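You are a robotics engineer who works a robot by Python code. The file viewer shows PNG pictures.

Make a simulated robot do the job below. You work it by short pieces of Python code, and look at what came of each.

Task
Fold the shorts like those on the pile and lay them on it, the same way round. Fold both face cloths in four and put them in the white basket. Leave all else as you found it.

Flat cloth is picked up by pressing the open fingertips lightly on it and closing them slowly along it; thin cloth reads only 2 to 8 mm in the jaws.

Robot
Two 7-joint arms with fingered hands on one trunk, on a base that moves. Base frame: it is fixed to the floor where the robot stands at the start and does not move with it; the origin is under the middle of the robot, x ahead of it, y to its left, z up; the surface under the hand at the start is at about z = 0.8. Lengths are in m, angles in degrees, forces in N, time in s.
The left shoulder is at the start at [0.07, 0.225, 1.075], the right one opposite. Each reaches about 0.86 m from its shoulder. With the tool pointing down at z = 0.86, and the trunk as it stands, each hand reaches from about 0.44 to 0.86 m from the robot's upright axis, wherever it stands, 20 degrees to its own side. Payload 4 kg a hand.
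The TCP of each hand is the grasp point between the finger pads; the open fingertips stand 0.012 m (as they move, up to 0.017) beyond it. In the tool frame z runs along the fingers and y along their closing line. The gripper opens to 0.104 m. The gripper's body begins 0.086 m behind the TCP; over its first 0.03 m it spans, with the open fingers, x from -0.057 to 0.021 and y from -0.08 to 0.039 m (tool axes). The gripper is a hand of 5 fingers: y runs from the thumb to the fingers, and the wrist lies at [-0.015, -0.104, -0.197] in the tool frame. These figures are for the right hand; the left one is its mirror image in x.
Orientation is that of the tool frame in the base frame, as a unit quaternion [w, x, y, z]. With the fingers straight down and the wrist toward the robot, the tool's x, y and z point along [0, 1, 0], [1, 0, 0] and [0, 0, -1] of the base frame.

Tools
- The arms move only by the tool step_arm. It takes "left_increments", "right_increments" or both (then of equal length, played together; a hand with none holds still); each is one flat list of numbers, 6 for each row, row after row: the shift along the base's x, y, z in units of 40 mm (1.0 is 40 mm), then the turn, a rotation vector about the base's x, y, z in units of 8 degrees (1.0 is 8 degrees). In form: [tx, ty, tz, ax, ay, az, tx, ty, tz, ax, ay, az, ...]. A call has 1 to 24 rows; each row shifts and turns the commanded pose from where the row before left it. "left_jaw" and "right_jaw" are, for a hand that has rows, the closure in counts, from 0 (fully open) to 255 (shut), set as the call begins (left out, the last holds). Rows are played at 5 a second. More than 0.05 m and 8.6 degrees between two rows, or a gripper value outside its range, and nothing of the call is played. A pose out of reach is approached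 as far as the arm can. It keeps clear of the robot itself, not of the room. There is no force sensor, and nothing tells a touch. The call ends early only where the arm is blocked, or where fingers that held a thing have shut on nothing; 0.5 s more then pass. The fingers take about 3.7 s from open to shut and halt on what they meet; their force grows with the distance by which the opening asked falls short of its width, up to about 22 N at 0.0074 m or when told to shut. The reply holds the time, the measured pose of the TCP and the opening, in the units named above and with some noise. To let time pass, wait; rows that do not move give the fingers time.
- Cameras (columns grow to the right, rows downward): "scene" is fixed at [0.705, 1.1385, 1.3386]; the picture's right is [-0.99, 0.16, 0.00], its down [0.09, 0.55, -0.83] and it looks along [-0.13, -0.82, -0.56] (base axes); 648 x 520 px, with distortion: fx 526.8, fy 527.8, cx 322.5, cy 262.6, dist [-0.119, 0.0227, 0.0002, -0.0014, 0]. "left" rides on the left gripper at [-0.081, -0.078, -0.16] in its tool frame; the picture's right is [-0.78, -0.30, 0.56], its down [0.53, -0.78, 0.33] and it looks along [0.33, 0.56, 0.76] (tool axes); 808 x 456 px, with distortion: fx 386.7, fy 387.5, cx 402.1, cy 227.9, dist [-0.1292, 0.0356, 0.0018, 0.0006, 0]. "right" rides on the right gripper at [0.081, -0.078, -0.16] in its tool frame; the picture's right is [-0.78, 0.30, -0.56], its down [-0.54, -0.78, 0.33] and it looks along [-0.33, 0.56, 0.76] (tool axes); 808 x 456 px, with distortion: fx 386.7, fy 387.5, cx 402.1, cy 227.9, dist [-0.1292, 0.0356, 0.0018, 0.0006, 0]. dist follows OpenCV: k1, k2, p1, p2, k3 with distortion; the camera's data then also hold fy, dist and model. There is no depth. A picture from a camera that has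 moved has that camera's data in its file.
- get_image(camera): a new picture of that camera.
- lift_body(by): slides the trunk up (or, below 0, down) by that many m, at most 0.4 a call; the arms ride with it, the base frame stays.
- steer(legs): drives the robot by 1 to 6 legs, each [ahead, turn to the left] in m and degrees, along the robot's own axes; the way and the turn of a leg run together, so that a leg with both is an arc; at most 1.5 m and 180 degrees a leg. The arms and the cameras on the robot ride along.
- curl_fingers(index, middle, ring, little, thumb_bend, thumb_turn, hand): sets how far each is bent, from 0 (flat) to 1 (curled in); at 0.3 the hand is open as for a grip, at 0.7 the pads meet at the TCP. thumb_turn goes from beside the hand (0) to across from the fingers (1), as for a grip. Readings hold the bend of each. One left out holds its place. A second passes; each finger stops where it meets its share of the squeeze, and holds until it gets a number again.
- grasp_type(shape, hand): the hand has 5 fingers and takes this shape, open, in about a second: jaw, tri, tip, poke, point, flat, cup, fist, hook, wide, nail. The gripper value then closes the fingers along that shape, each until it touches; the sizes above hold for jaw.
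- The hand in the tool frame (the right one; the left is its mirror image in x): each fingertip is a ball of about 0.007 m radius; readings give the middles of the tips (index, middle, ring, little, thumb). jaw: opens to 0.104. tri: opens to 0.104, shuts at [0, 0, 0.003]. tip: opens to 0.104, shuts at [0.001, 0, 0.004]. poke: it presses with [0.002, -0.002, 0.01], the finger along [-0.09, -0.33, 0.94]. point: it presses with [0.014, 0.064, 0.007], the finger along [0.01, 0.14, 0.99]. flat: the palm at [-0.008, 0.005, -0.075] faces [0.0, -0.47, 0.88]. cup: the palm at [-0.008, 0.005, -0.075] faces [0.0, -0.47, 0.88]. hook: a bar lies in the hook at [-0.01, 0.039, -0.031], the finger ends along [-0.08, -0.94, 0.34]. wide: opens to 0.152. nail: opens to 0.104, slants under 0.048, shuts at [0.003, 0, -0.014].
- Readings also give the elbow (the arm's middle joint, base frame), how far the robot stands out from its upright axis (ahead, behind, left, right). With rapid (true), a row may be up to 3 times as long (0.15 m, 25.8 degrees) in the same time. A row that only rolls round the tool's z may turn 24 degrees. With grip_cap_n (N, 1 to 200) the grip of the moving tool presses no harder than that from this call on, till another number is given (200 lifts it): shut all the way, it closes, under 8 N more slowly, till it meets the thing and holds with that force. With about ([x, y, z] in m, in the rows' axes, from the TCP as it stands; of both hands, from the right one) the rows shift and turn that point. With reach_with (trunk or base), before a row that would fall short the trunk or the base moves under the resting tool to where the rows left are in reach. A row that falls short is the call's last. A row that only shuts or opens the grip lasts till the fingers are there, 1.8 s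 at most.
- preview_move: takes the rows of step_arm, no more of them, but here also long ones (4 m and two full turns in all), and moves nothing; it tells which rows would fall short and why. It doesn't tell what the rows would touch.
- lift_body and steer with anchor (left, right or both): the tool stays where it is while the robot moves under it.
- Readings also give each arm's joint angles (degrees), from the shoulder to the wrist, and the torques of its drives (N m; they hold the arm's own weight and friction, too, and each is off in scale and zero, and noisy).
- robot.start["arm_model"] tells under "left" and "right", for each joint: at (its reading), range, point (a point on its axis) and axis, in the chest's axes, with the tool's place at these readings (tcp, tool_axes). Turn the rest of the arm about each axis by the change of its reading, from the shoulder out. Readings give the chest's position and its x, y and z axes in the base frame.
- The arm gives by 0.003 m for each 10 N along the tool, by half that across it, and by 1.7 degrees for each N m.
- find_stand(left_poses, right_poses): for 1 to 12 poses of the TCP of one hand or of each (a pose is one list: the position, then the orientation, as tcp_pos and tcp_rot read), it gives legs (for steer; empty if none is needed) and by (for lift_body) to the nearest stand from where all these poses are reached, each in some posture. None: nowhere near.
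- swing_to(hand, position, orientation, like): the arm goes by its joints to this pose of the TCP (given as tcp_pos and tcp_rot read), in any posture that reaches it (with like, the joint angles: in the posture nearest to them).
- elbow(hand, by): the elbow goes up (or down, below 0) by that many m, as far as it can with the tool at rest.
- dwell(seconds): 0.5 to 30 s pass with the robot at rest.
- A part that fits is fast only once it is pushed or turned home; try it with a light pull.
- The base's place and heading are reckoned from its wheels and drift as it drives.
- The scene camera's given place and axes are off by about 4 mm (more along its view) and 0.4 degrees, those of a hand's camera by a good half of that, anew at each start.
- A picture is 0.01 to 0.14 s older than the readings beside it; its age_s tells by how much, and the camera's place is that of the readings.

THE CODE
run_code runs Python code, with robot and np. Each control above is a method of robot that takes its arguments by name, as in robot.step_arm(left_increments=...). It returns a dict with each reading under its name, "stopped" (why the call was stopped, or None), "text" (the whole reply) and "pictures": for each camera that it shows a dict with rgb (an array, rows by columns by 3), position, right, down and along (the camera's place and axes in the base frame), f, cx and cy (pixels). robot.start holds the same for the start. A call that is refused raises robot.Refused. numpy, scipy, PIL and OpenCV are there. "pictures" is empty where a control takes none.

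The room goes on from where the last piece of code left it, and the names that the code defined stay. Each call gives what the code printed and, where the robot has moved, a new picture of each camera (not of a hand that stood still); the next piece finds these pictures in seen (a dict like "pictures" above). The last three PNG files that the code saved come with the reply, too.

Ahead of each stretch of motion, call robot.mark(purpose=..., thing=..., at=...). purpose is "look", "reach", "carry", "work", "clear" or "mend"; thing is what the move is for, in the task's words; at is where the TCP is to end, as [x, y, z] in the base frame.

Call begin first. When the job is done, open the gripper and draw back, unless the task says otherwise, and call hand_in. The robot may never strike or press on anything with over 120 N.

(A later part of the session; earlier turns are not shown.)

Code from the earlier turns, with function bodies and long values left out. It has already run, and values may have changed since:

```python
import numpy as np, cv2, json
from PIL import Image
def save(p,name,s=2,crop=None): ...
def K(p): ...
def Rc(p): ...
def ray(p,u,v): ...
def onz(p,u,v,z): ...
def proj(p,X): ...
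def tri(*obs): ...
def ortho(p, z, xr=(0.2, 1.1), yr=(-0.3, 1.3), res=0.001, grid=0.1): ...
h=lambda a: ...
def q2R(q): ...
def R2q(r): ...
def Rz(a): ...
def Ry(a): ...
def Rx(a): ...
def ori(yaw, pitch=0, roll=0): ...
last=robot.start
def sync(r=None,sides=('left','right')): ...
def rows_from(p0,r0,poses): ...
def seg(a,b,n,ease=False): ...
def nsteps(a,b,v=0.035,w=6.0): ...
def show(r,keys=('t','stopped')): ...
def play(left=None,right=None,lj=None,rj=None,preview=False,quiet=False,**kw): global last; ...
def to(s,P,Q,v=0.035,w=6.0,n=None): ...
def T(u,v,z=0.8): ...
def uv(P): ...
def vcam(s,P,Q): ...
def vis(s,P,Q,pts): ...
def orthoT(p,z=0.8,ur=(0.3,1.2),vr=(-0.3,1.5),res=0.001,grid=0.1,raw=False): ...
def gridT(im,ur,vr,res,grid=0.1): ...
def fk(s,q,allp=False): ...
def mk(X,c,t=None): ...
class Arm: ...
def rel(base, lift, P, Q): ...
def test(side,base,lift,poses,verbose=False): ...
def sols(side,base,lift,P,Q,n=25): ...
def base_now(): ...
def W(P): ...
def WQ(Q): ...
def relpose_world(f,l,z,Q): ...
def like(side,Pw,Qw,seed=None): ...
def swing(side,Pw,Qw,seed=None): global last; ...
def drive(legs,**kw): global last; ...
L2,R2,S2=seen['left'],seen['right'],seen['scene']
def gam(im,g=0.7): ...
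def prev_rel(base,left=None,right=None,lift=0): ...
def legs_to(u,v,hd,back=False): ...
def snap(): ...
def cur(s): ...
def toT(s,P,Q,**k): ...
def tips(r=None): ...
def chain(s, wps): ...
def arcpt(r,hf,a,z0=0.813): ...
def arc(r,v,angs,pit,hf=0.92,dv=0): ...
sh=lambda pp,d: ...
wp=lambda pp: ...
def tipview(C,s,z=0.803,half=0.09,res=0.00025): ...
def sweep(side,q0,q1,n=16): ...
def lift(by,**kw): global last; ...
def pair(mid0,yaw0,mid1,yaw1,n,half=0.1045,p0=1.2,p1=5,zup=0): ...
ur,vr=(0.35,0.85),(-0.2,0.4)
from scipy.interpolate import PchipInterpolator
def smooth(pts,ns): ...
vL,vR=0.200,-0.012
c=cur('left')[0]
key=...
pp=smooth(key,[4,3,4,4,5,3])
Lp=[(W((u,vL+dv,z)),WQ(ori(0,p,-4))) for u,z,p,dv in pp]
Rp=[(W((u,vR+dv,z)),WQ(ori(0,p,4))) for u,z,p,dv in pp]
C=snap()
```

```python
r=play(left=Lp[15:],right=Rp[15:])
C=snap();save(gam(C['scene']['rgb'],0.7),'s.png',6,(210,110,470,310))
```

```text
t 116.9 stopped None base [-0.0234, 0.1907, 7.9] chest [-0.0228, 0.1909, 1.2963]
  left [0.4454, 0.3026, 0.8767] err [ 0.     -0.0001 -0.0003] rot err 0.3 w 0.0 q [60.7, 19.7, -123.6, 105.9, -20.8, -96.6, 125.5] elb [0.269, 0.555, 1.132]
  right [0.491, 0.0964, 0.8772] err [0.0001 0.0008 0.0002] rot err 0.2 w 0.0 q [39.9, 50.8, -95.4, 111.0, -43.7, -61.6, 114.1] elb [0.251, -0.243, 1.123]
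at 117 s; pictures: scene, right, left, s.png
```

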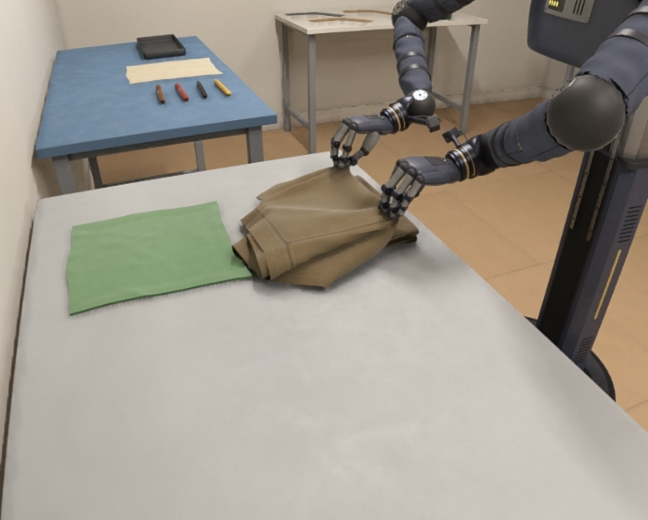

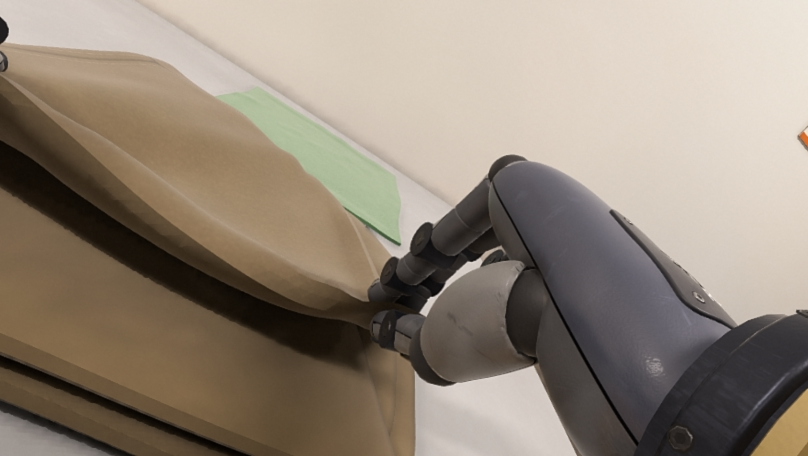

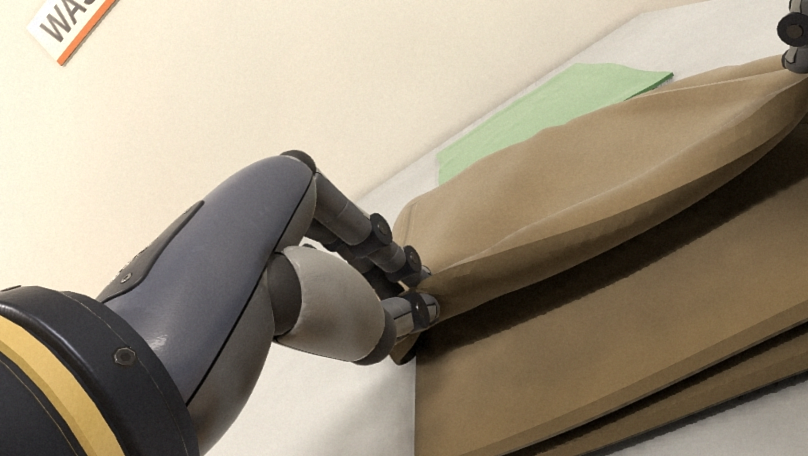

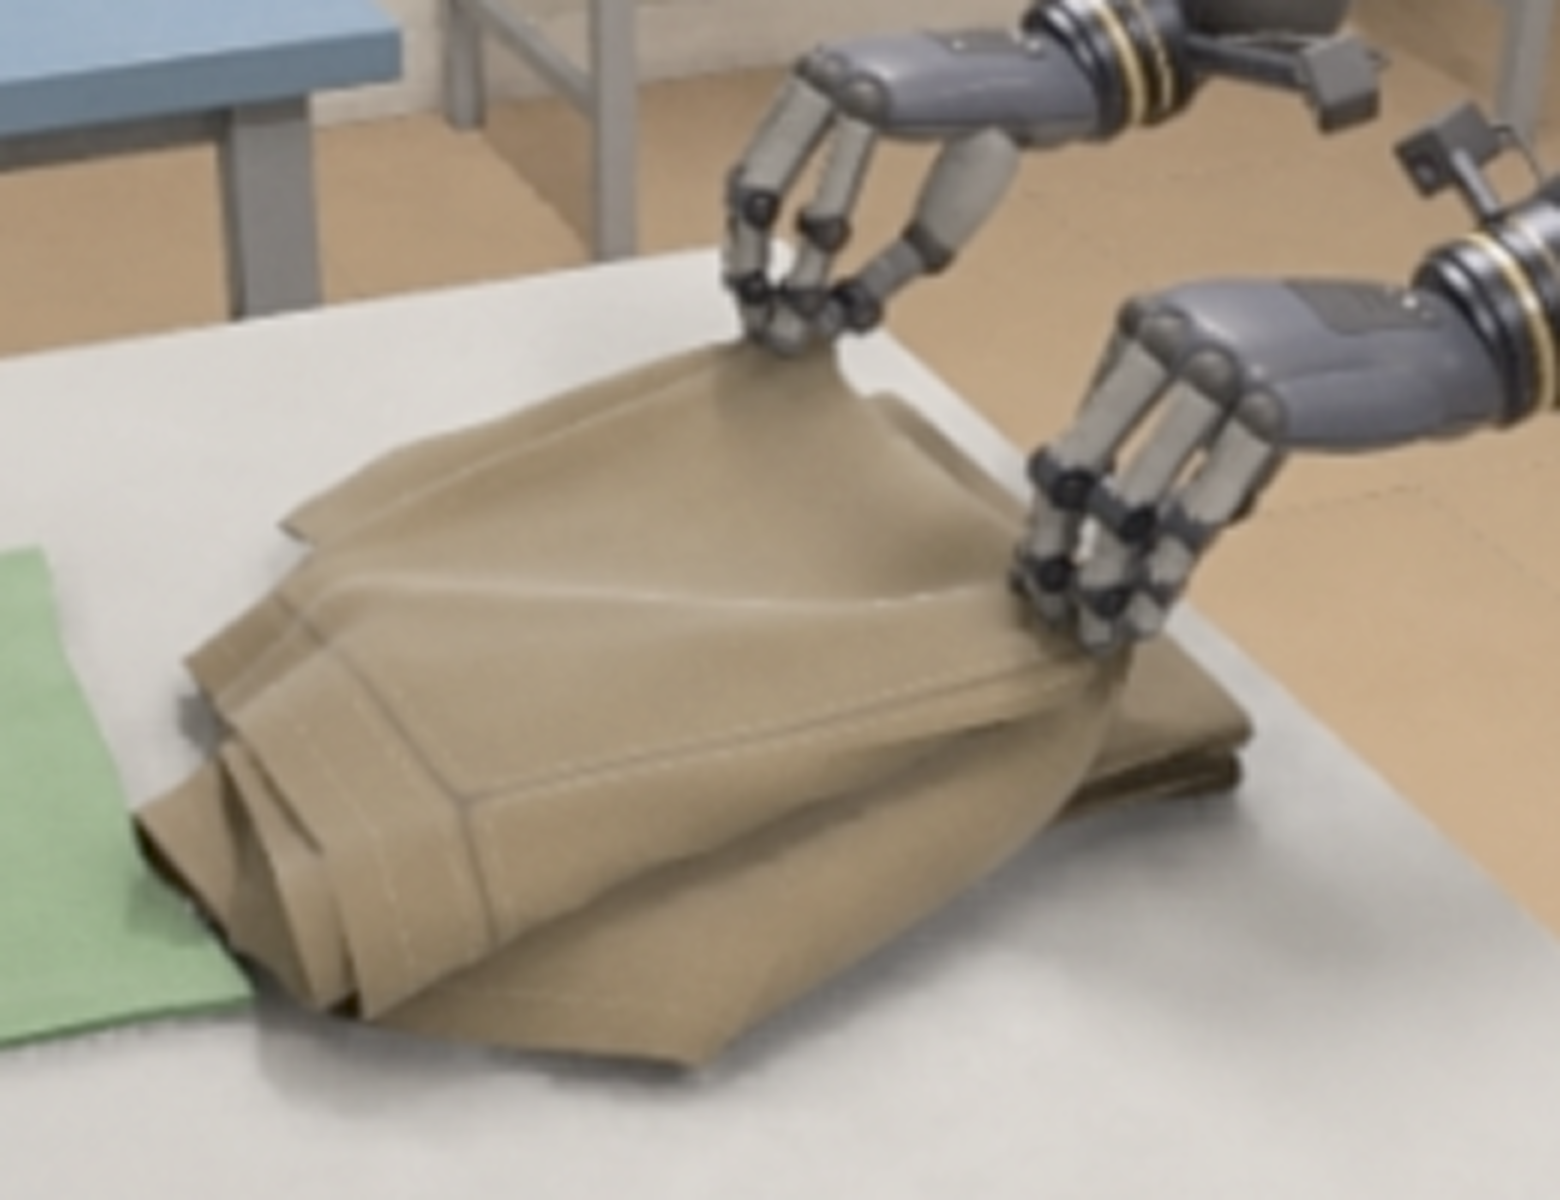

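```python
def avg(cam,n=4):
    ps=[robot.get_image(camera=cam)['pictures'][cam] for _ in range(n)];p=dict(ps[-1]);p['rgb']=np.mean([q['rgb'].astype(float) for q in ps],0).astype(np.uint8);return p
CR,CL,CS=avg('right'),avg('left'),avg('scene')
save(gam(CR['rgb'],0.6),'r.png',4,(100,150,500,456));save(gam(CL['rgb'],0.6),'l.png',3.5,(350,0,808,400))
Image.fromarray(gam(orthoT(CS,0.84,(0.38,0.85),(-0.2,0.36),0.0005,0.05))).save('o.png')
```

```text
at 117 s; pictures: r.png, l.png, o.png
```

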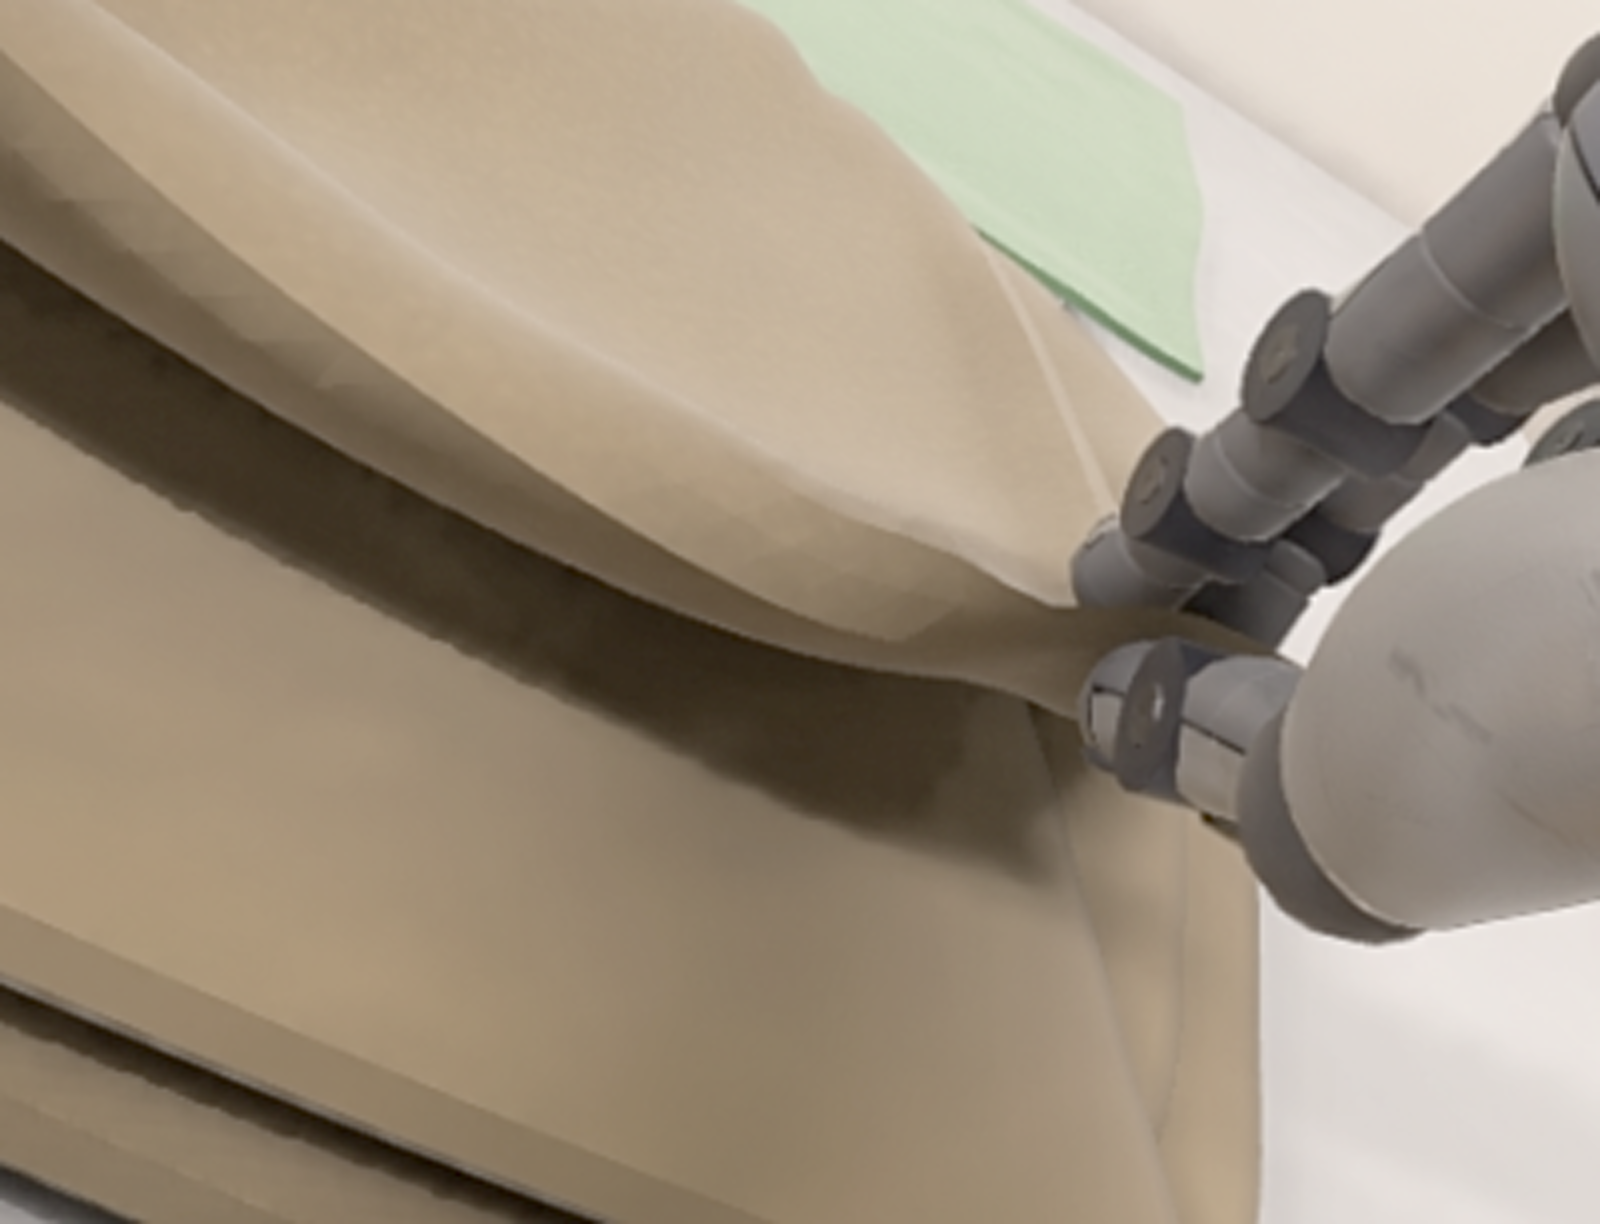

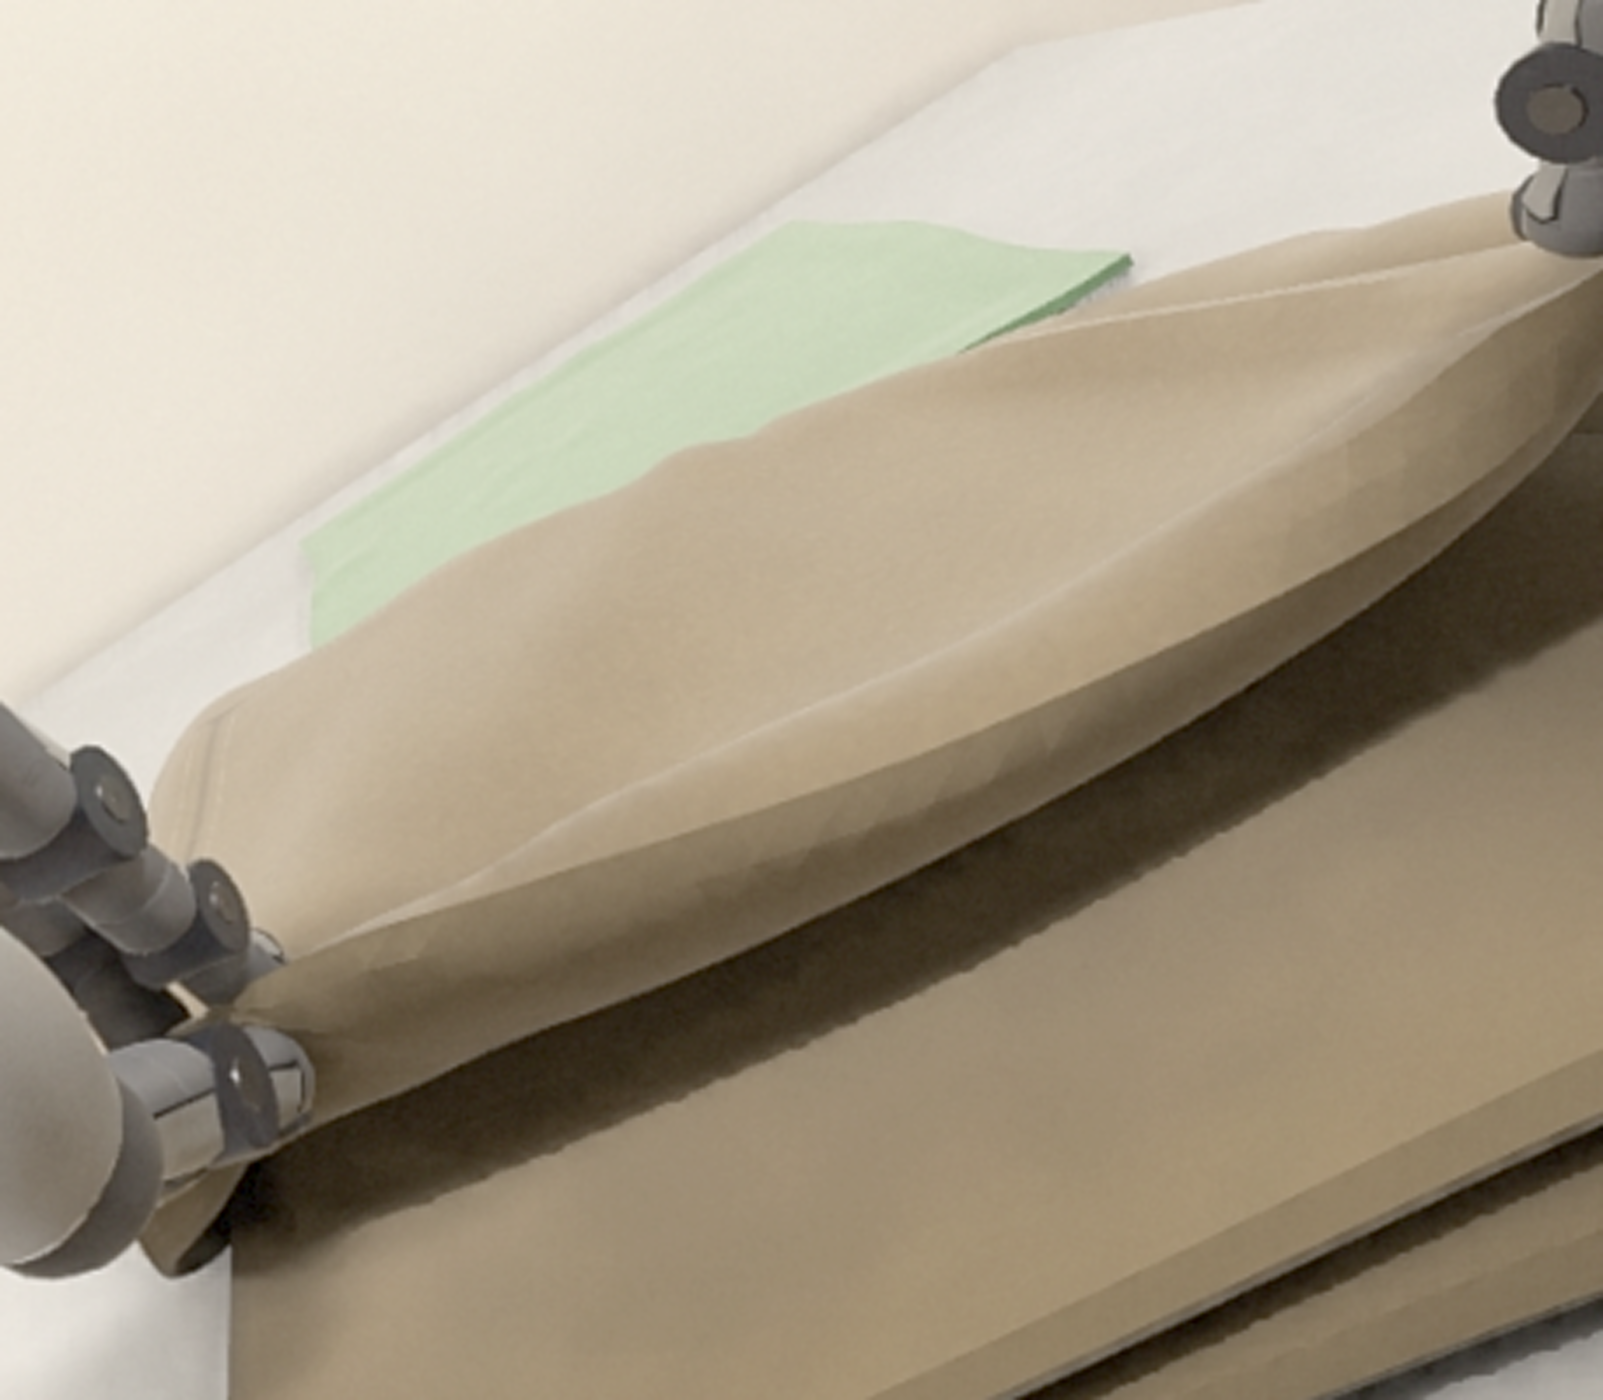

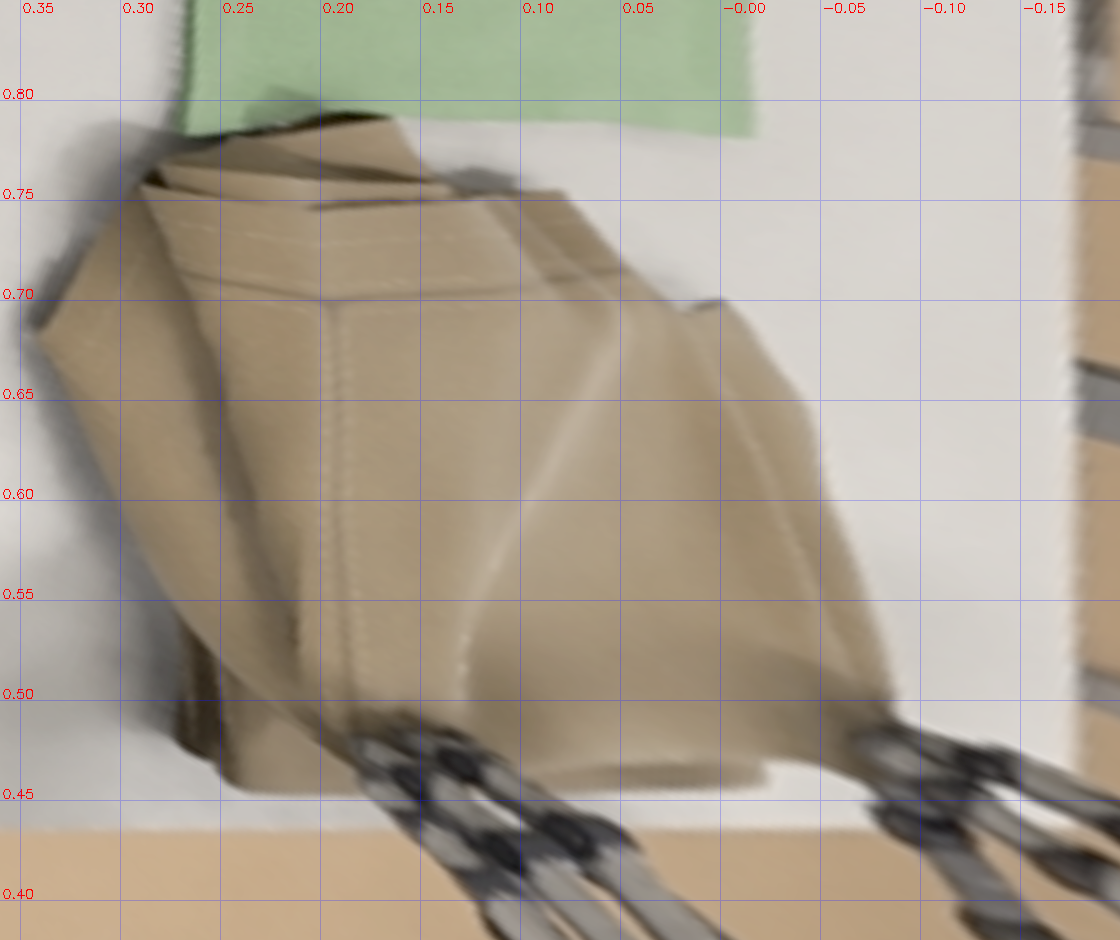

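```python
show(last);print(base_now())
QS={'left':np.radians([90,30,-90,95,70,-80,80]),'right':np.radians([90,40,-85,95,70,-80,40])}
def pairposes(mid,yaw,half,hy,p=0):
    d=Rz(yaw).apply([0,half,0]);return (np.array(mid)+d,ori(hy,p)),(np.array(mid)-d,ori(hy,p))
for lf in(0.22,0.32):
  for b in((0.15,0.18,45),(0.15,0.18,35),(0.17,0.1,45),(0.12,0.15,40)):
    o=[]
    for mid in((0.735,0.38,1.3),(0.735,0.5,1.15),(0.735,0.6,1.05)):
        l_,r_=pairposes(mid,90,0.175,65,5);o.append((float(test('left',b,lf,[l_])),float(test('right',b,lf,[r_]))))
    print(lf,b,o)
for lf in(0.1,0.22):
  for b in((0.33,0.40,50),(0.33,0.45,55),(0.33,0.36,45)):
    o=[]
    for mid in((0.735,0.66,1.0),(0.735,0.78,0.9),(0.735,0.86,0.82)):
        l_,r_=pairposes(mid,90,0.175,75,0);o.append((float(test('left',b,lf,[l_])),float(test('right',b,lf,[r_]))))
    print(lf,b,o)
```

```text
t 116.9 stopped None base [-0.0234, 0.1907, 7.9] chest [-0.0228, 0.1909, 1.2963]
  left [0.4454, 0.3026, 0.8767] err [ 0.     -0.0001 -0.0003] rot err 0.3 w 0.0 q [60.7, 19.7, -123.6, 105.9, -20.8, -96.6, 125.5] elb [0.269, 0.555, 1.132]
  right [0.491, 0.0964, 0.8772] err [0.0001 0.0008 0.0002] rot err 0.2 w 0.0 q [39.9, 50.8, -95.4, 111.0, -43.7, -61.6, 114.1] elb [0.251, -0.243, 1.123]
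(np.float64(0.0181), np.float64(0.1913), -4.5)
0.22 (0.15, 0.18, 45) [(10.2, 37.6), (23.6, 44.8), (24.6, -27.7)]
0.22 (0.15, 0.18, 35) [(17.6, 38.5), (21.8, 10.6), (21.5, -78.7)]
0.22 (0.17, 0.1, 45) [(21.1, 39.7), (24.9, 23.8), (29.1, -78.9)]
0.22 (0.12, 0.15, 40) [(15.2, 22.1), (23.3, -25.4), (26.1, -106.8)]
0.32 (0.15, 0.18, 45) [(8.4, 47.7), (20.4, 44.1), (25.8, -54.6)]
0.32 (0.15, 0.18, 35) [(17.7, 47.3), (18.5, 5.4), (22.4, -109.6)]
0.32 (0.17, 0.1, 45) [(21.1, 48.7), (22.8, 22.4), (32.8, -111.0)]
0.32 (0.12, 0.15, 40) [(14.5, 40.3), (21.3, -29.5), (29.0, -139.1)]
0.1 (0.33, 0.4, 50) [(16.3, 40.7), (16.9, 59.6), (21.0, 46.1)]
0.1 (0.33, 0.45, 55) [(11.6, 30.9), (17.2, 48.5), (17.4, 64.8)]
0.1 (0.33, 0.36, 45) [(12.3, 50.8), (16.5, 48.3), (24.6, 14.1)]
0.22 (0.33, 0.4, 50) [(12.9, 43.2), (13.1, 59.7), (29.9, 25.0)]
0.22 (0.33, 0.45, 55) [(10.1, 33.5), (9.7, 57.8), (25.1, 55.5)]
0.22 (0.33, 0.36, 45) [(12.1, 54.0), (16.5, 43.1), (34.2, -63.9)]
at 117 s; pictures: none, as the robot has not moved
```

```python
robot.mark(purpose='mend',thing='shorts: back to the free table to spread them again',at=list(T(0.47,0.5,0.83)))
pp=smooth([(0.50,0.877,36),(0.56,1.0,22),(0.62,1.18,6)],[5,6])
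Lp=[(W((u,vL,z)),WQ(ori(0,p,-4))) for u,z,p in pp];Rp=[(W((u,vR,z)),WQ(ori(0,p,4))) for u,z,p in pp]
r=play(left=Lp,right=Rp,preview=True)
if 'every row is in reach' in r['text']:
    r=play(left=Lp,right=Rp)
    C=snap();save(gam(C['scene']['rgb'],0.7),'s.png',4,(200,0,520,300))
    r=drive([[0.13,0],[0,51]])
    for s in('left','right'):print(s,cur(s)[0])
```

```text
every row is in reach
left fingertips at the last pose, as now bent (base frame): [[0.569, 0.323, 1.176], [0.565, 0.339, 1.175], [0.558, 0.356, 1.177], [0.555, 0.371, 1.189], [0.553, 0.324, 1.176]]
right fingertips at the last pose, as now bent (base frame): [[0.61, 0.129, 1.177], [0.615, 0.114, 1.175], [0.615, 0.095, 1.179], [0.617, 0.079, 1.189], [0.598, 0.118, 1.176]]
t 119.6 stopped None base [-0.0235, 0.1907, 7.9] chest [-0.0234, 0.1909, 1.2951]
  left [0.5631, 0.3291, 1.18] err [ 0.0005  0.0006 -0.    ] rot err 0.2 w 0.0 q [99.9, 28.6, -90.2, 101.4, 58.1, -80.2, 81.2] elb [0.287, 0.603, 1.346]
  right [0.6078, 0.122, 1.1805] err [-0.0003  0.0006  0.0005] rot err 0.3 w 0.0 q [92.9, 45.0, -81.6, 102.9, 61.3, -71.4, 58.0] elb [0.352, -0.205, 1.311]
t 124.6 stopped None base [0.1104, 0.2083, 59.9] chest [0.1092, 0.2099, 1.2952]
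  left [0.3606, 0.7568, 1.1793] err [0. 0. 0.] rot err 0.0 w 0.0 q [99.8, 28.7, -90.2, 101.6, 57.9, -80.2, 81.3] elb [-0.025, 0.708, 1.346]
  right [0.5517, 0.6655, 1.1803] err [0. 0. 0.] rot err 0.0 w 0.0 q [92.9, 44.7, -81.5, 102.7, 61.2, -71.8, 58.0] elb [0.652, 0.263, 1.311]
 base T [ 0.1526  0.1797 47.5   ]
left [0.5147 0.6617 1.1793]
right [0.6817 0.5315 1.1803]
at 125 s; pictures: scene, right, left, s.png
```

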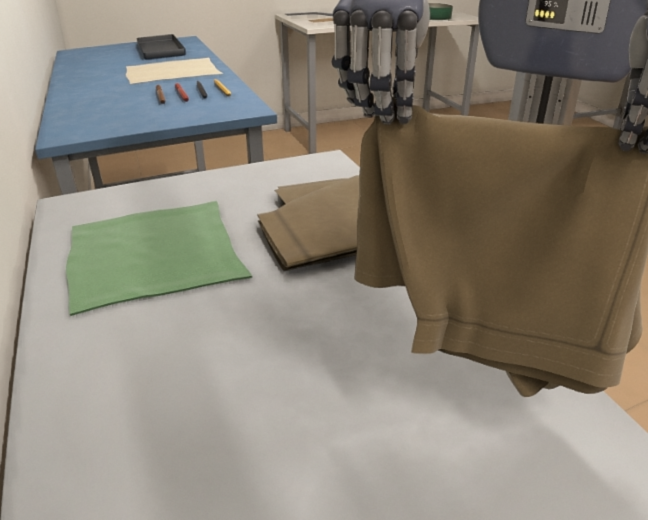

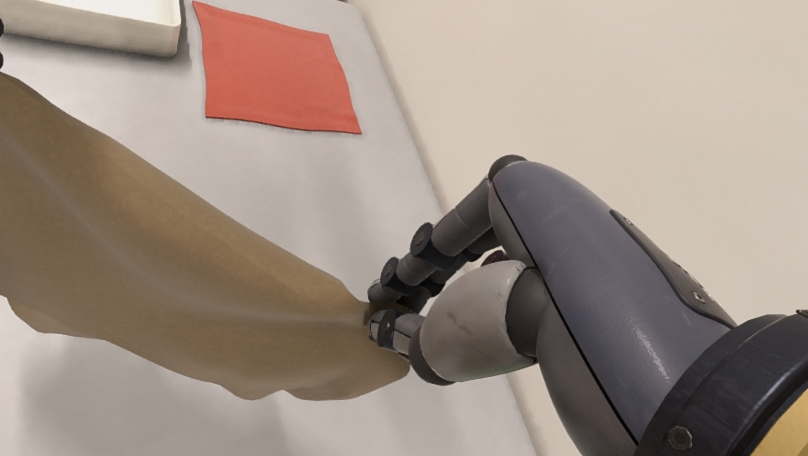

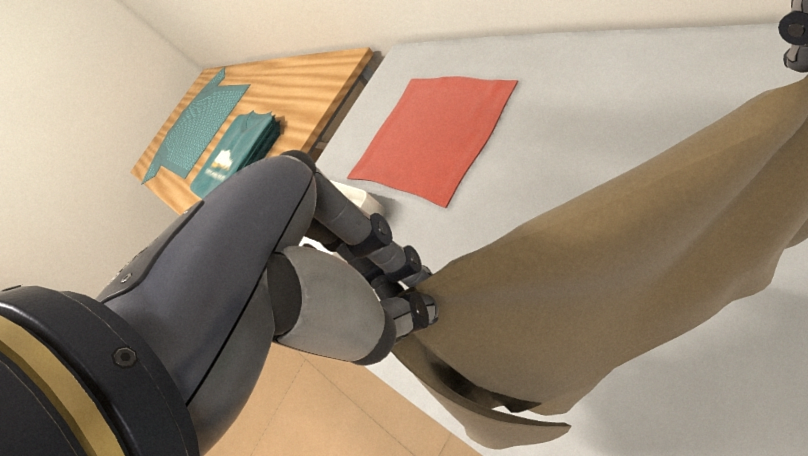

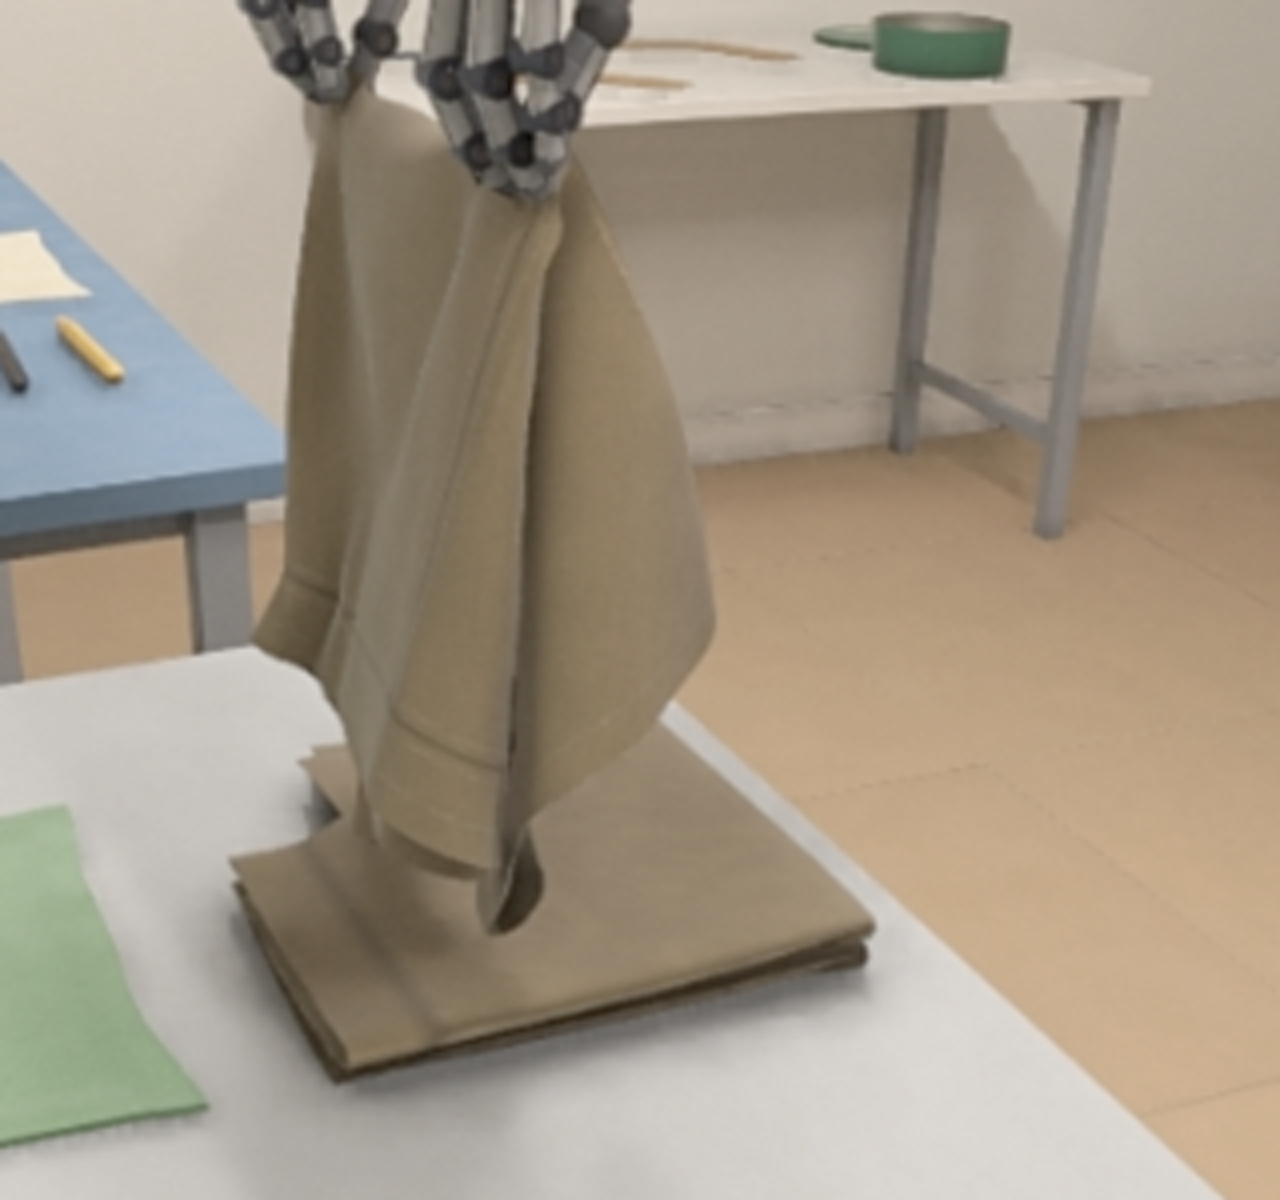

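```python
CS=avg('scene',6);save(gam(CS['rgb'],0.6),'s.png',4.5,(330,80,648,420))
CL=avg('left');save(gam(CL['rgb'],0.6),'l.png',4,(380,200,808,456))
```

```text
at 130 s; pictures: s.png, l.png
```

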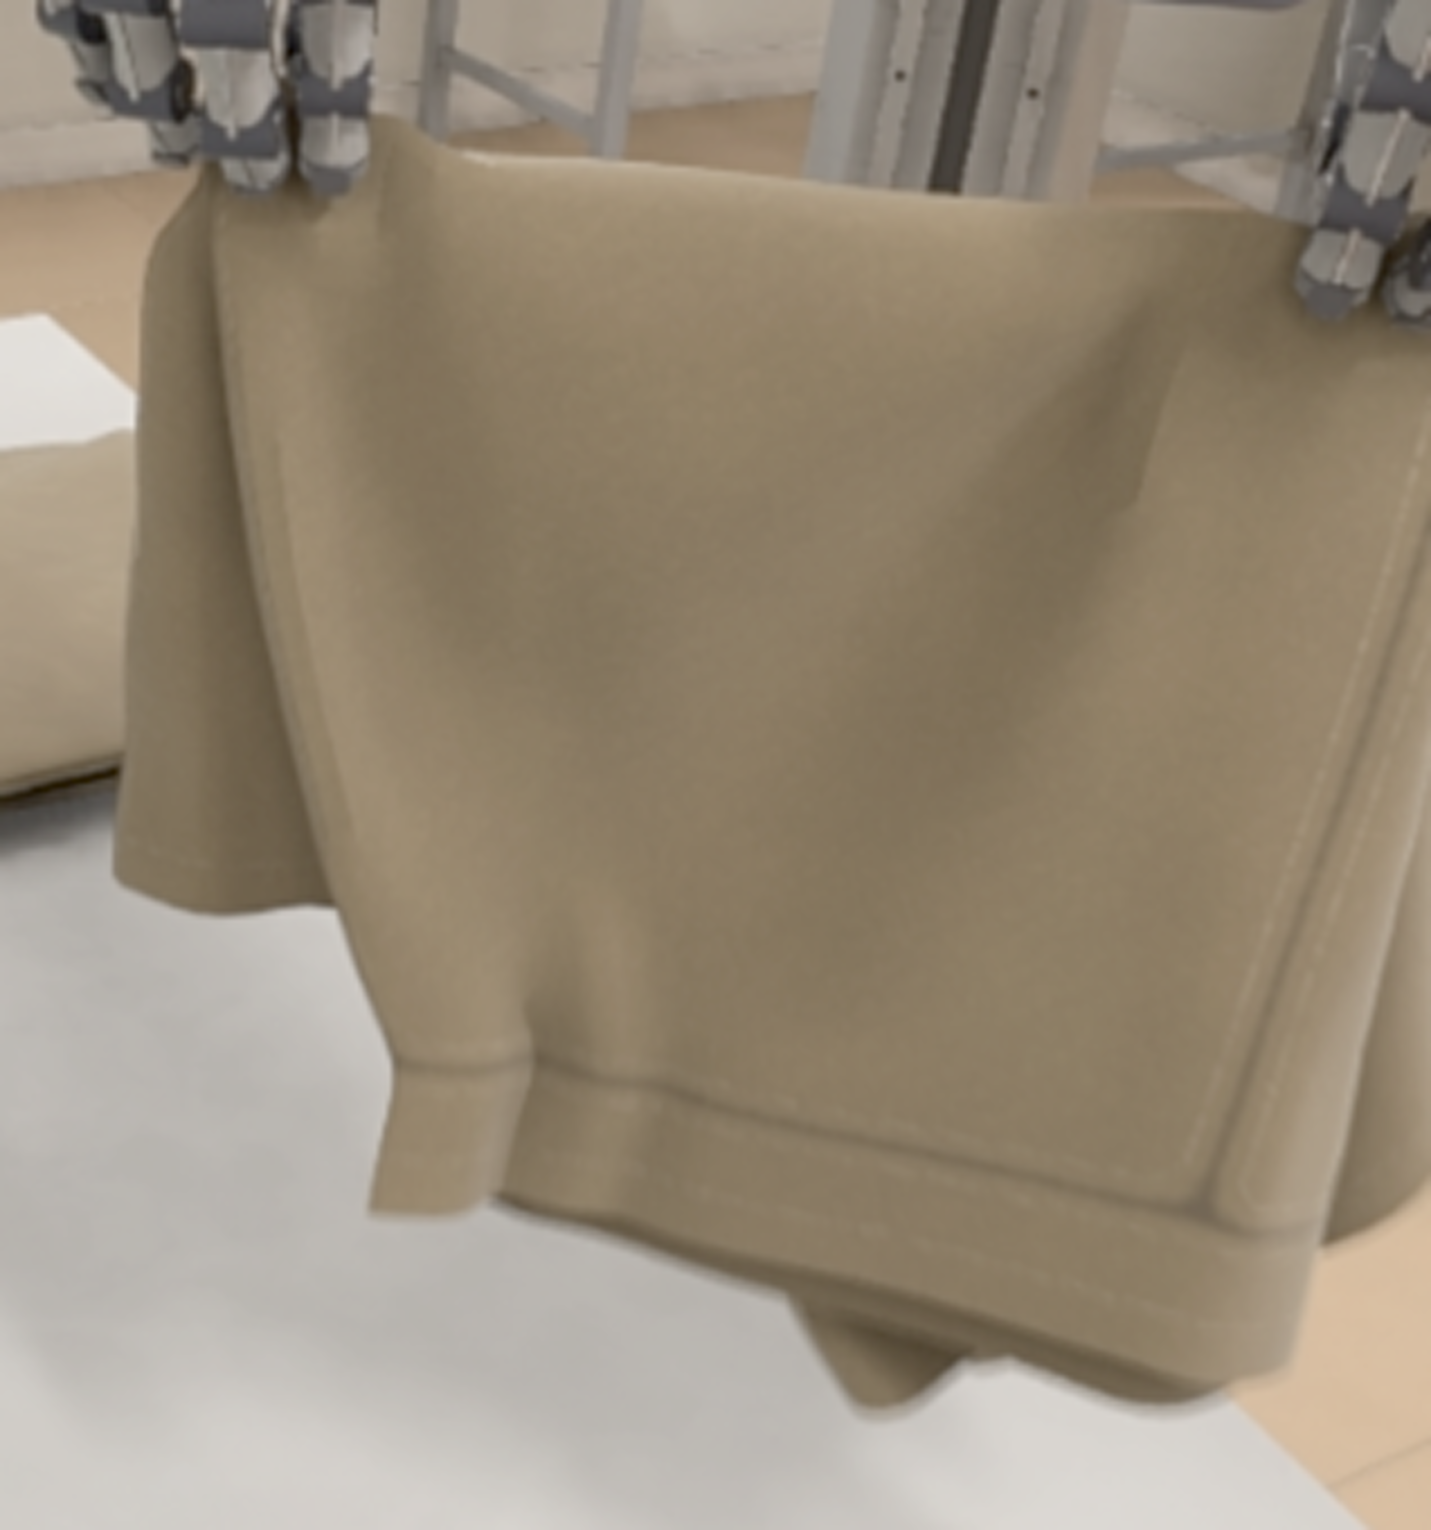

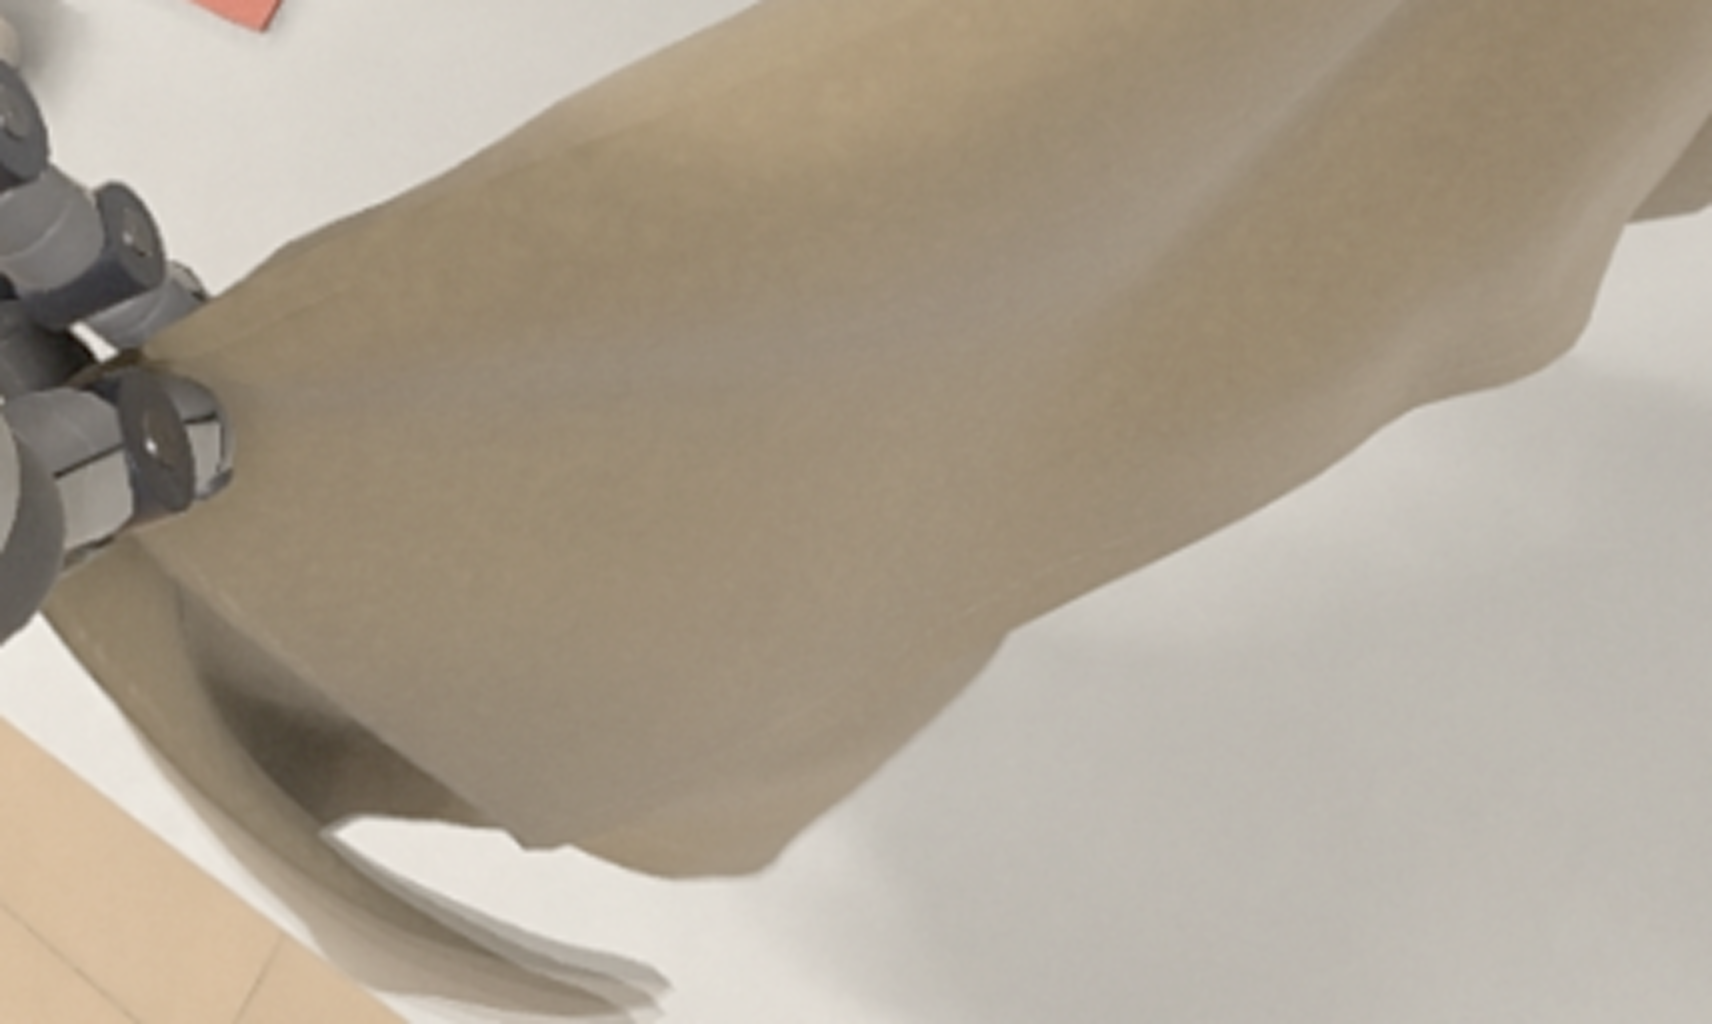

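```python
QS={'left':np.radians([70,35,-85,100,20,-70,80]),'right':np.radians([70,35,-85,100,20,-70,80])}
for lf in(0.0,0.1,0.22):
  for b in((-0.165,0.216,4.5),(-0.2,0.25,10),(-0.12,0.25,10),(-0.2,0.25,18)):
    lay=[(0.38,1.1,10),(0.5,0.97,0),(0.635,0.84,-10)]
    o=[float(test('left',b,lf,[((u,0.53,z),ori(0,p,-4)) for u,z,p in lay])),float(test('right',b,lf,[((u,0.32,z),ori(0,p,4)) for u,z,p in lay]))]
    for p in(45,60):
        o+=[(p,float(test('left',b,lf,[((0.33,0.55,0.79),ori(-18,p)),((0.375,0.535,0.795),ori(-18,p))])),float(test('right',b,lf,[((0.33,0.385,0.79),ori(18,p)),((0.375,0.40,0.795),ori(18,p))])))]
    print(lf,b,o)
```

```text
0.0 (-0.165, 0.216, 4.5) [-52.0, -72.1, (45, 28.6, 24.4), (60, 12.5, 24.8)]
0.0 (-0.2, 0.25, 10) [-89.5, -68.7, (45, 34.2, 34.4), (60, 19.2, 34.2)]
0.0 (-0.12, 0.25, 10) [-24.7, 22.8, (45, 21.8, 27.8), (60, 22.2, 33.3)]
0.0 (-0.2, 0.25, 18) [-145.6, -36.6, (45, 39.9, 30.4), (60, 17.1, 37.1)]
0.1 (-0.165, 0.216, 4.5) [-71.5, -87.2, (45, 16.0, 23.3), (60, 6.7, 22.2)]
0.1 (-0.2, 0.25, 10) [-127.2, -84.5, (45, 25.7, 32.6), (60, 8.4, 31.4)]
0.1 (-0.12, 0.25, 10) [-40.0, 5.2, (45, 28.7, 32.5), (60, 14.5, 32.5)]
0.1 (-0.2, 0.25, 18) [-165.4, -51.7, (45, 54.3, 39.3), (60, 4.6, 38.1)]
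0.22 (-0.165, 0.216, 4.5) [-106.0, -124.4, (45, 2.4, 15.7), (60, -33.4, 5.5)]
0.22 (-0.2, 0.25, 10) [-171.2, -124.3, (45, 2.1, 25.4), (60, -46.7, 18.7)]
0.22 (-0.12, 0.25, 10) [-87.4, -46.6, (45, 12.3, 28.0), (60, 1.8, 23.8)]
0.22 (-0.2, 0.25, 18) [-196.2, -70.4, (45, -20.5, 32.7), (60, -84.7, 28.1)]
at 130 s; pictures: none, as the robot has not moved
```

```python
for lf in(0.12,0.22):
  for b in((-0.1,0.25,8),(-0.07,0.25,8),(-0.1,0.3,5),(-0.07,0.3,5),(-0.07,0.25,14)):
    lay=[(0.38,1.1,10),(0.5,0.97,10),(0.62,0.85,10)]
    o=[float(test('left',b,lf,[((u,0.53,z),ori(0,p,-4)) for u,z,p in lay])),float(test('right',b,lf,[((u,0.32,z),ori(0,p,4)) for u,z,p in lay]))]
    for p in(35,45,55):
        o+=[(p,float(test('left',b,lf,[((0.34,0.55,0.79),ori(-18,p)),((0.375,0.535,0.795),ori(-18,p))])),float(test('right',b,lf,[((0.34,0.385,0.79),ori(18,p)),((0.375,0.40,0.795),ori(18,p))])))]
    print(lf,b,o)
```

```text
0.12 (-0.1, 0.25, 8) [17.5, 25.2, (35, 34.0, 30.6), (45, 25.6, 30.9), (55, 16.7, 30.9)]
0.12 (-0.07, 0.25, 8) [11.8, 21.0, (35, 30.4, 30.1), (45, 26.1, 30.7), (55, 18.0, 31.0)]
0.12 (-0.1, 0.3, 5) [13.5, 20.5, (35, 29.2, 36.5), (45, 34.5, 36.7), (55, 26.8, 36.8)]
0.12 (-0.07, 0.3, 5) [7.8, 16.0, (35, 25.8, 34.6), (45, 31.5, 36.8), (55, 27.9, 37.2)]
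0.12 (-0.07, 0.25, 14) [16.3, 16.4, (35, 33.1, 33.2), (45, 26.2, 33.8), (55, 16.9, 34.2)]
0.22 (-0.1, 0.25, 8) [15.6, 20.8, (35, 24.2, 27.9), (45, 13.4, 27.0), (55, 7.0, 24.9)]
0.22 (-0.07, 0.25, 8) [9.8, 19.2, (35, 25.4, 28.2), (45, 15.1, 27.4), (55, 8.9, 25.5)]
0.22 (-0.1, 0.3, 5) [11.5, 18.7, (35, 38.7, 33.3), (45, 23.4, 32.7), (55, 15.3, 31.1)]
0.22 (-0.07, 0.3, 5) [5.6, 14.0, (35, 38.4, 33.9), (45, 24.8, 33.5), (55, 17.1, 32.0)]
0.22 (-0.07, 0.25, 14) [14.4, 14.5, (35, 25.0, 31.7), (45, 13.9, 30.9), (55, 7.4, 29.2)]
at 130 s; pictures: none, as the robot has not moved
```

```python
robot.mark(purpose='mend',thing='shorts: lay them with the waistband over the front edge',at=list(T(0.62,0.43,0.85)))
lg=legs_to(-0.10,0.28,6,back=True);print(lg)
r=drive(lg)
for s in('left','right'):print(s,cur(s)[0])
m0=(cur('left')[0]+cur('right')[0])/2;d=cur('left')[0]-cur('right')[0];y0=np.degrees(np.arctan2(-d[0],d[1]));print(m0,y0)
Lp,Rp=pair(m0,y0,(0.39,0.425,1.14),0,6,half=0.106,p0=6,p1=14)
r=play(left=Lp,right=Rp,preview=True)
if 'every row is in reach' in r['text']:
    r=play(left=Lp,right=Rp)
    CS=avg('scene',3);save(gam(CS['rgb'],0.6),'s.png',4,(380,0,648,360))
```

```text
[[0, np.float64(-69.15656531267592)], [np.float64(-0.2717845654190098), 0], [0, np.float64(27.656565312675923)]]
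t 136.5 stopped None base [-0.1561, 0.2608, 16.7] chest [-0.1531, 0.2578, 1.2952]
  left [0.4051, 0.4831, 1.1793] err [0. 0. 0.] rot err 0.0 w 0.0 q [99.6, 28.7, -90.1, 101.6, 57.8, -80.3, 81.3] elb [0.091, 0.714, 1.345]
  right [0.4817, 0.286, 1.1802] err [0. 0. 0.] rot err 0.0 w 0.0 q [92.7, 44.7, -81.3, 102.6, 61.3, -71.7, 57.7] elb [0.278, -0.074, 1.31]
 base T [-0.0965  0.2882  4.3   ]
left [0.4994 0.3848 1.1793]
right [0.5319 0.1759 1.1802]
[0.51565 0.28035 1.17975] 8.843004750875206
every row is in reach
left fingertips at the last pose, as now bent (base frame): [[0.273, 0.597, 1.136], [0.27, 0.614, 1.136], [0.262, 0.631, 1.137], [0.257, 0.645, 1.149], [0.258, 0.598, 1.134]]
right fingertips at the last pose, as now bent (base frame): [[0.313, 0.403, 1.137], [0.32, 0.388, 1.136], [0.318, 0.369, 1.138], [0.32, 0.353, 1.149], [0.302, 0.392, 1.135]]
t 138.3 stopped None base [-0.1561, 0.2608, 16.6] chest [-0.1541, 0.2598, 1.2946]
  left [0.2659, 0.6039, 1.1396] err [-0.001   0.0015 -0.0004] rot err 0.4 w 0.0 q [94.8, 68.3, -93.3, 134.4, 45.4, -65.2, 74.0] elb [-0.102, 0.822, 1.305]
  right [0.3114, 0.3969, 1.1406] err [-0.001   0.0016  0.0006] rot err 0.3 w 0.0 q [90.1, 21.3, -88.1, 124.3, 40.4, -101.1, 101.9] elb [0.308, 0.057, 1.296]
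at 139 s; pictures: scene, right, left, s.png
```

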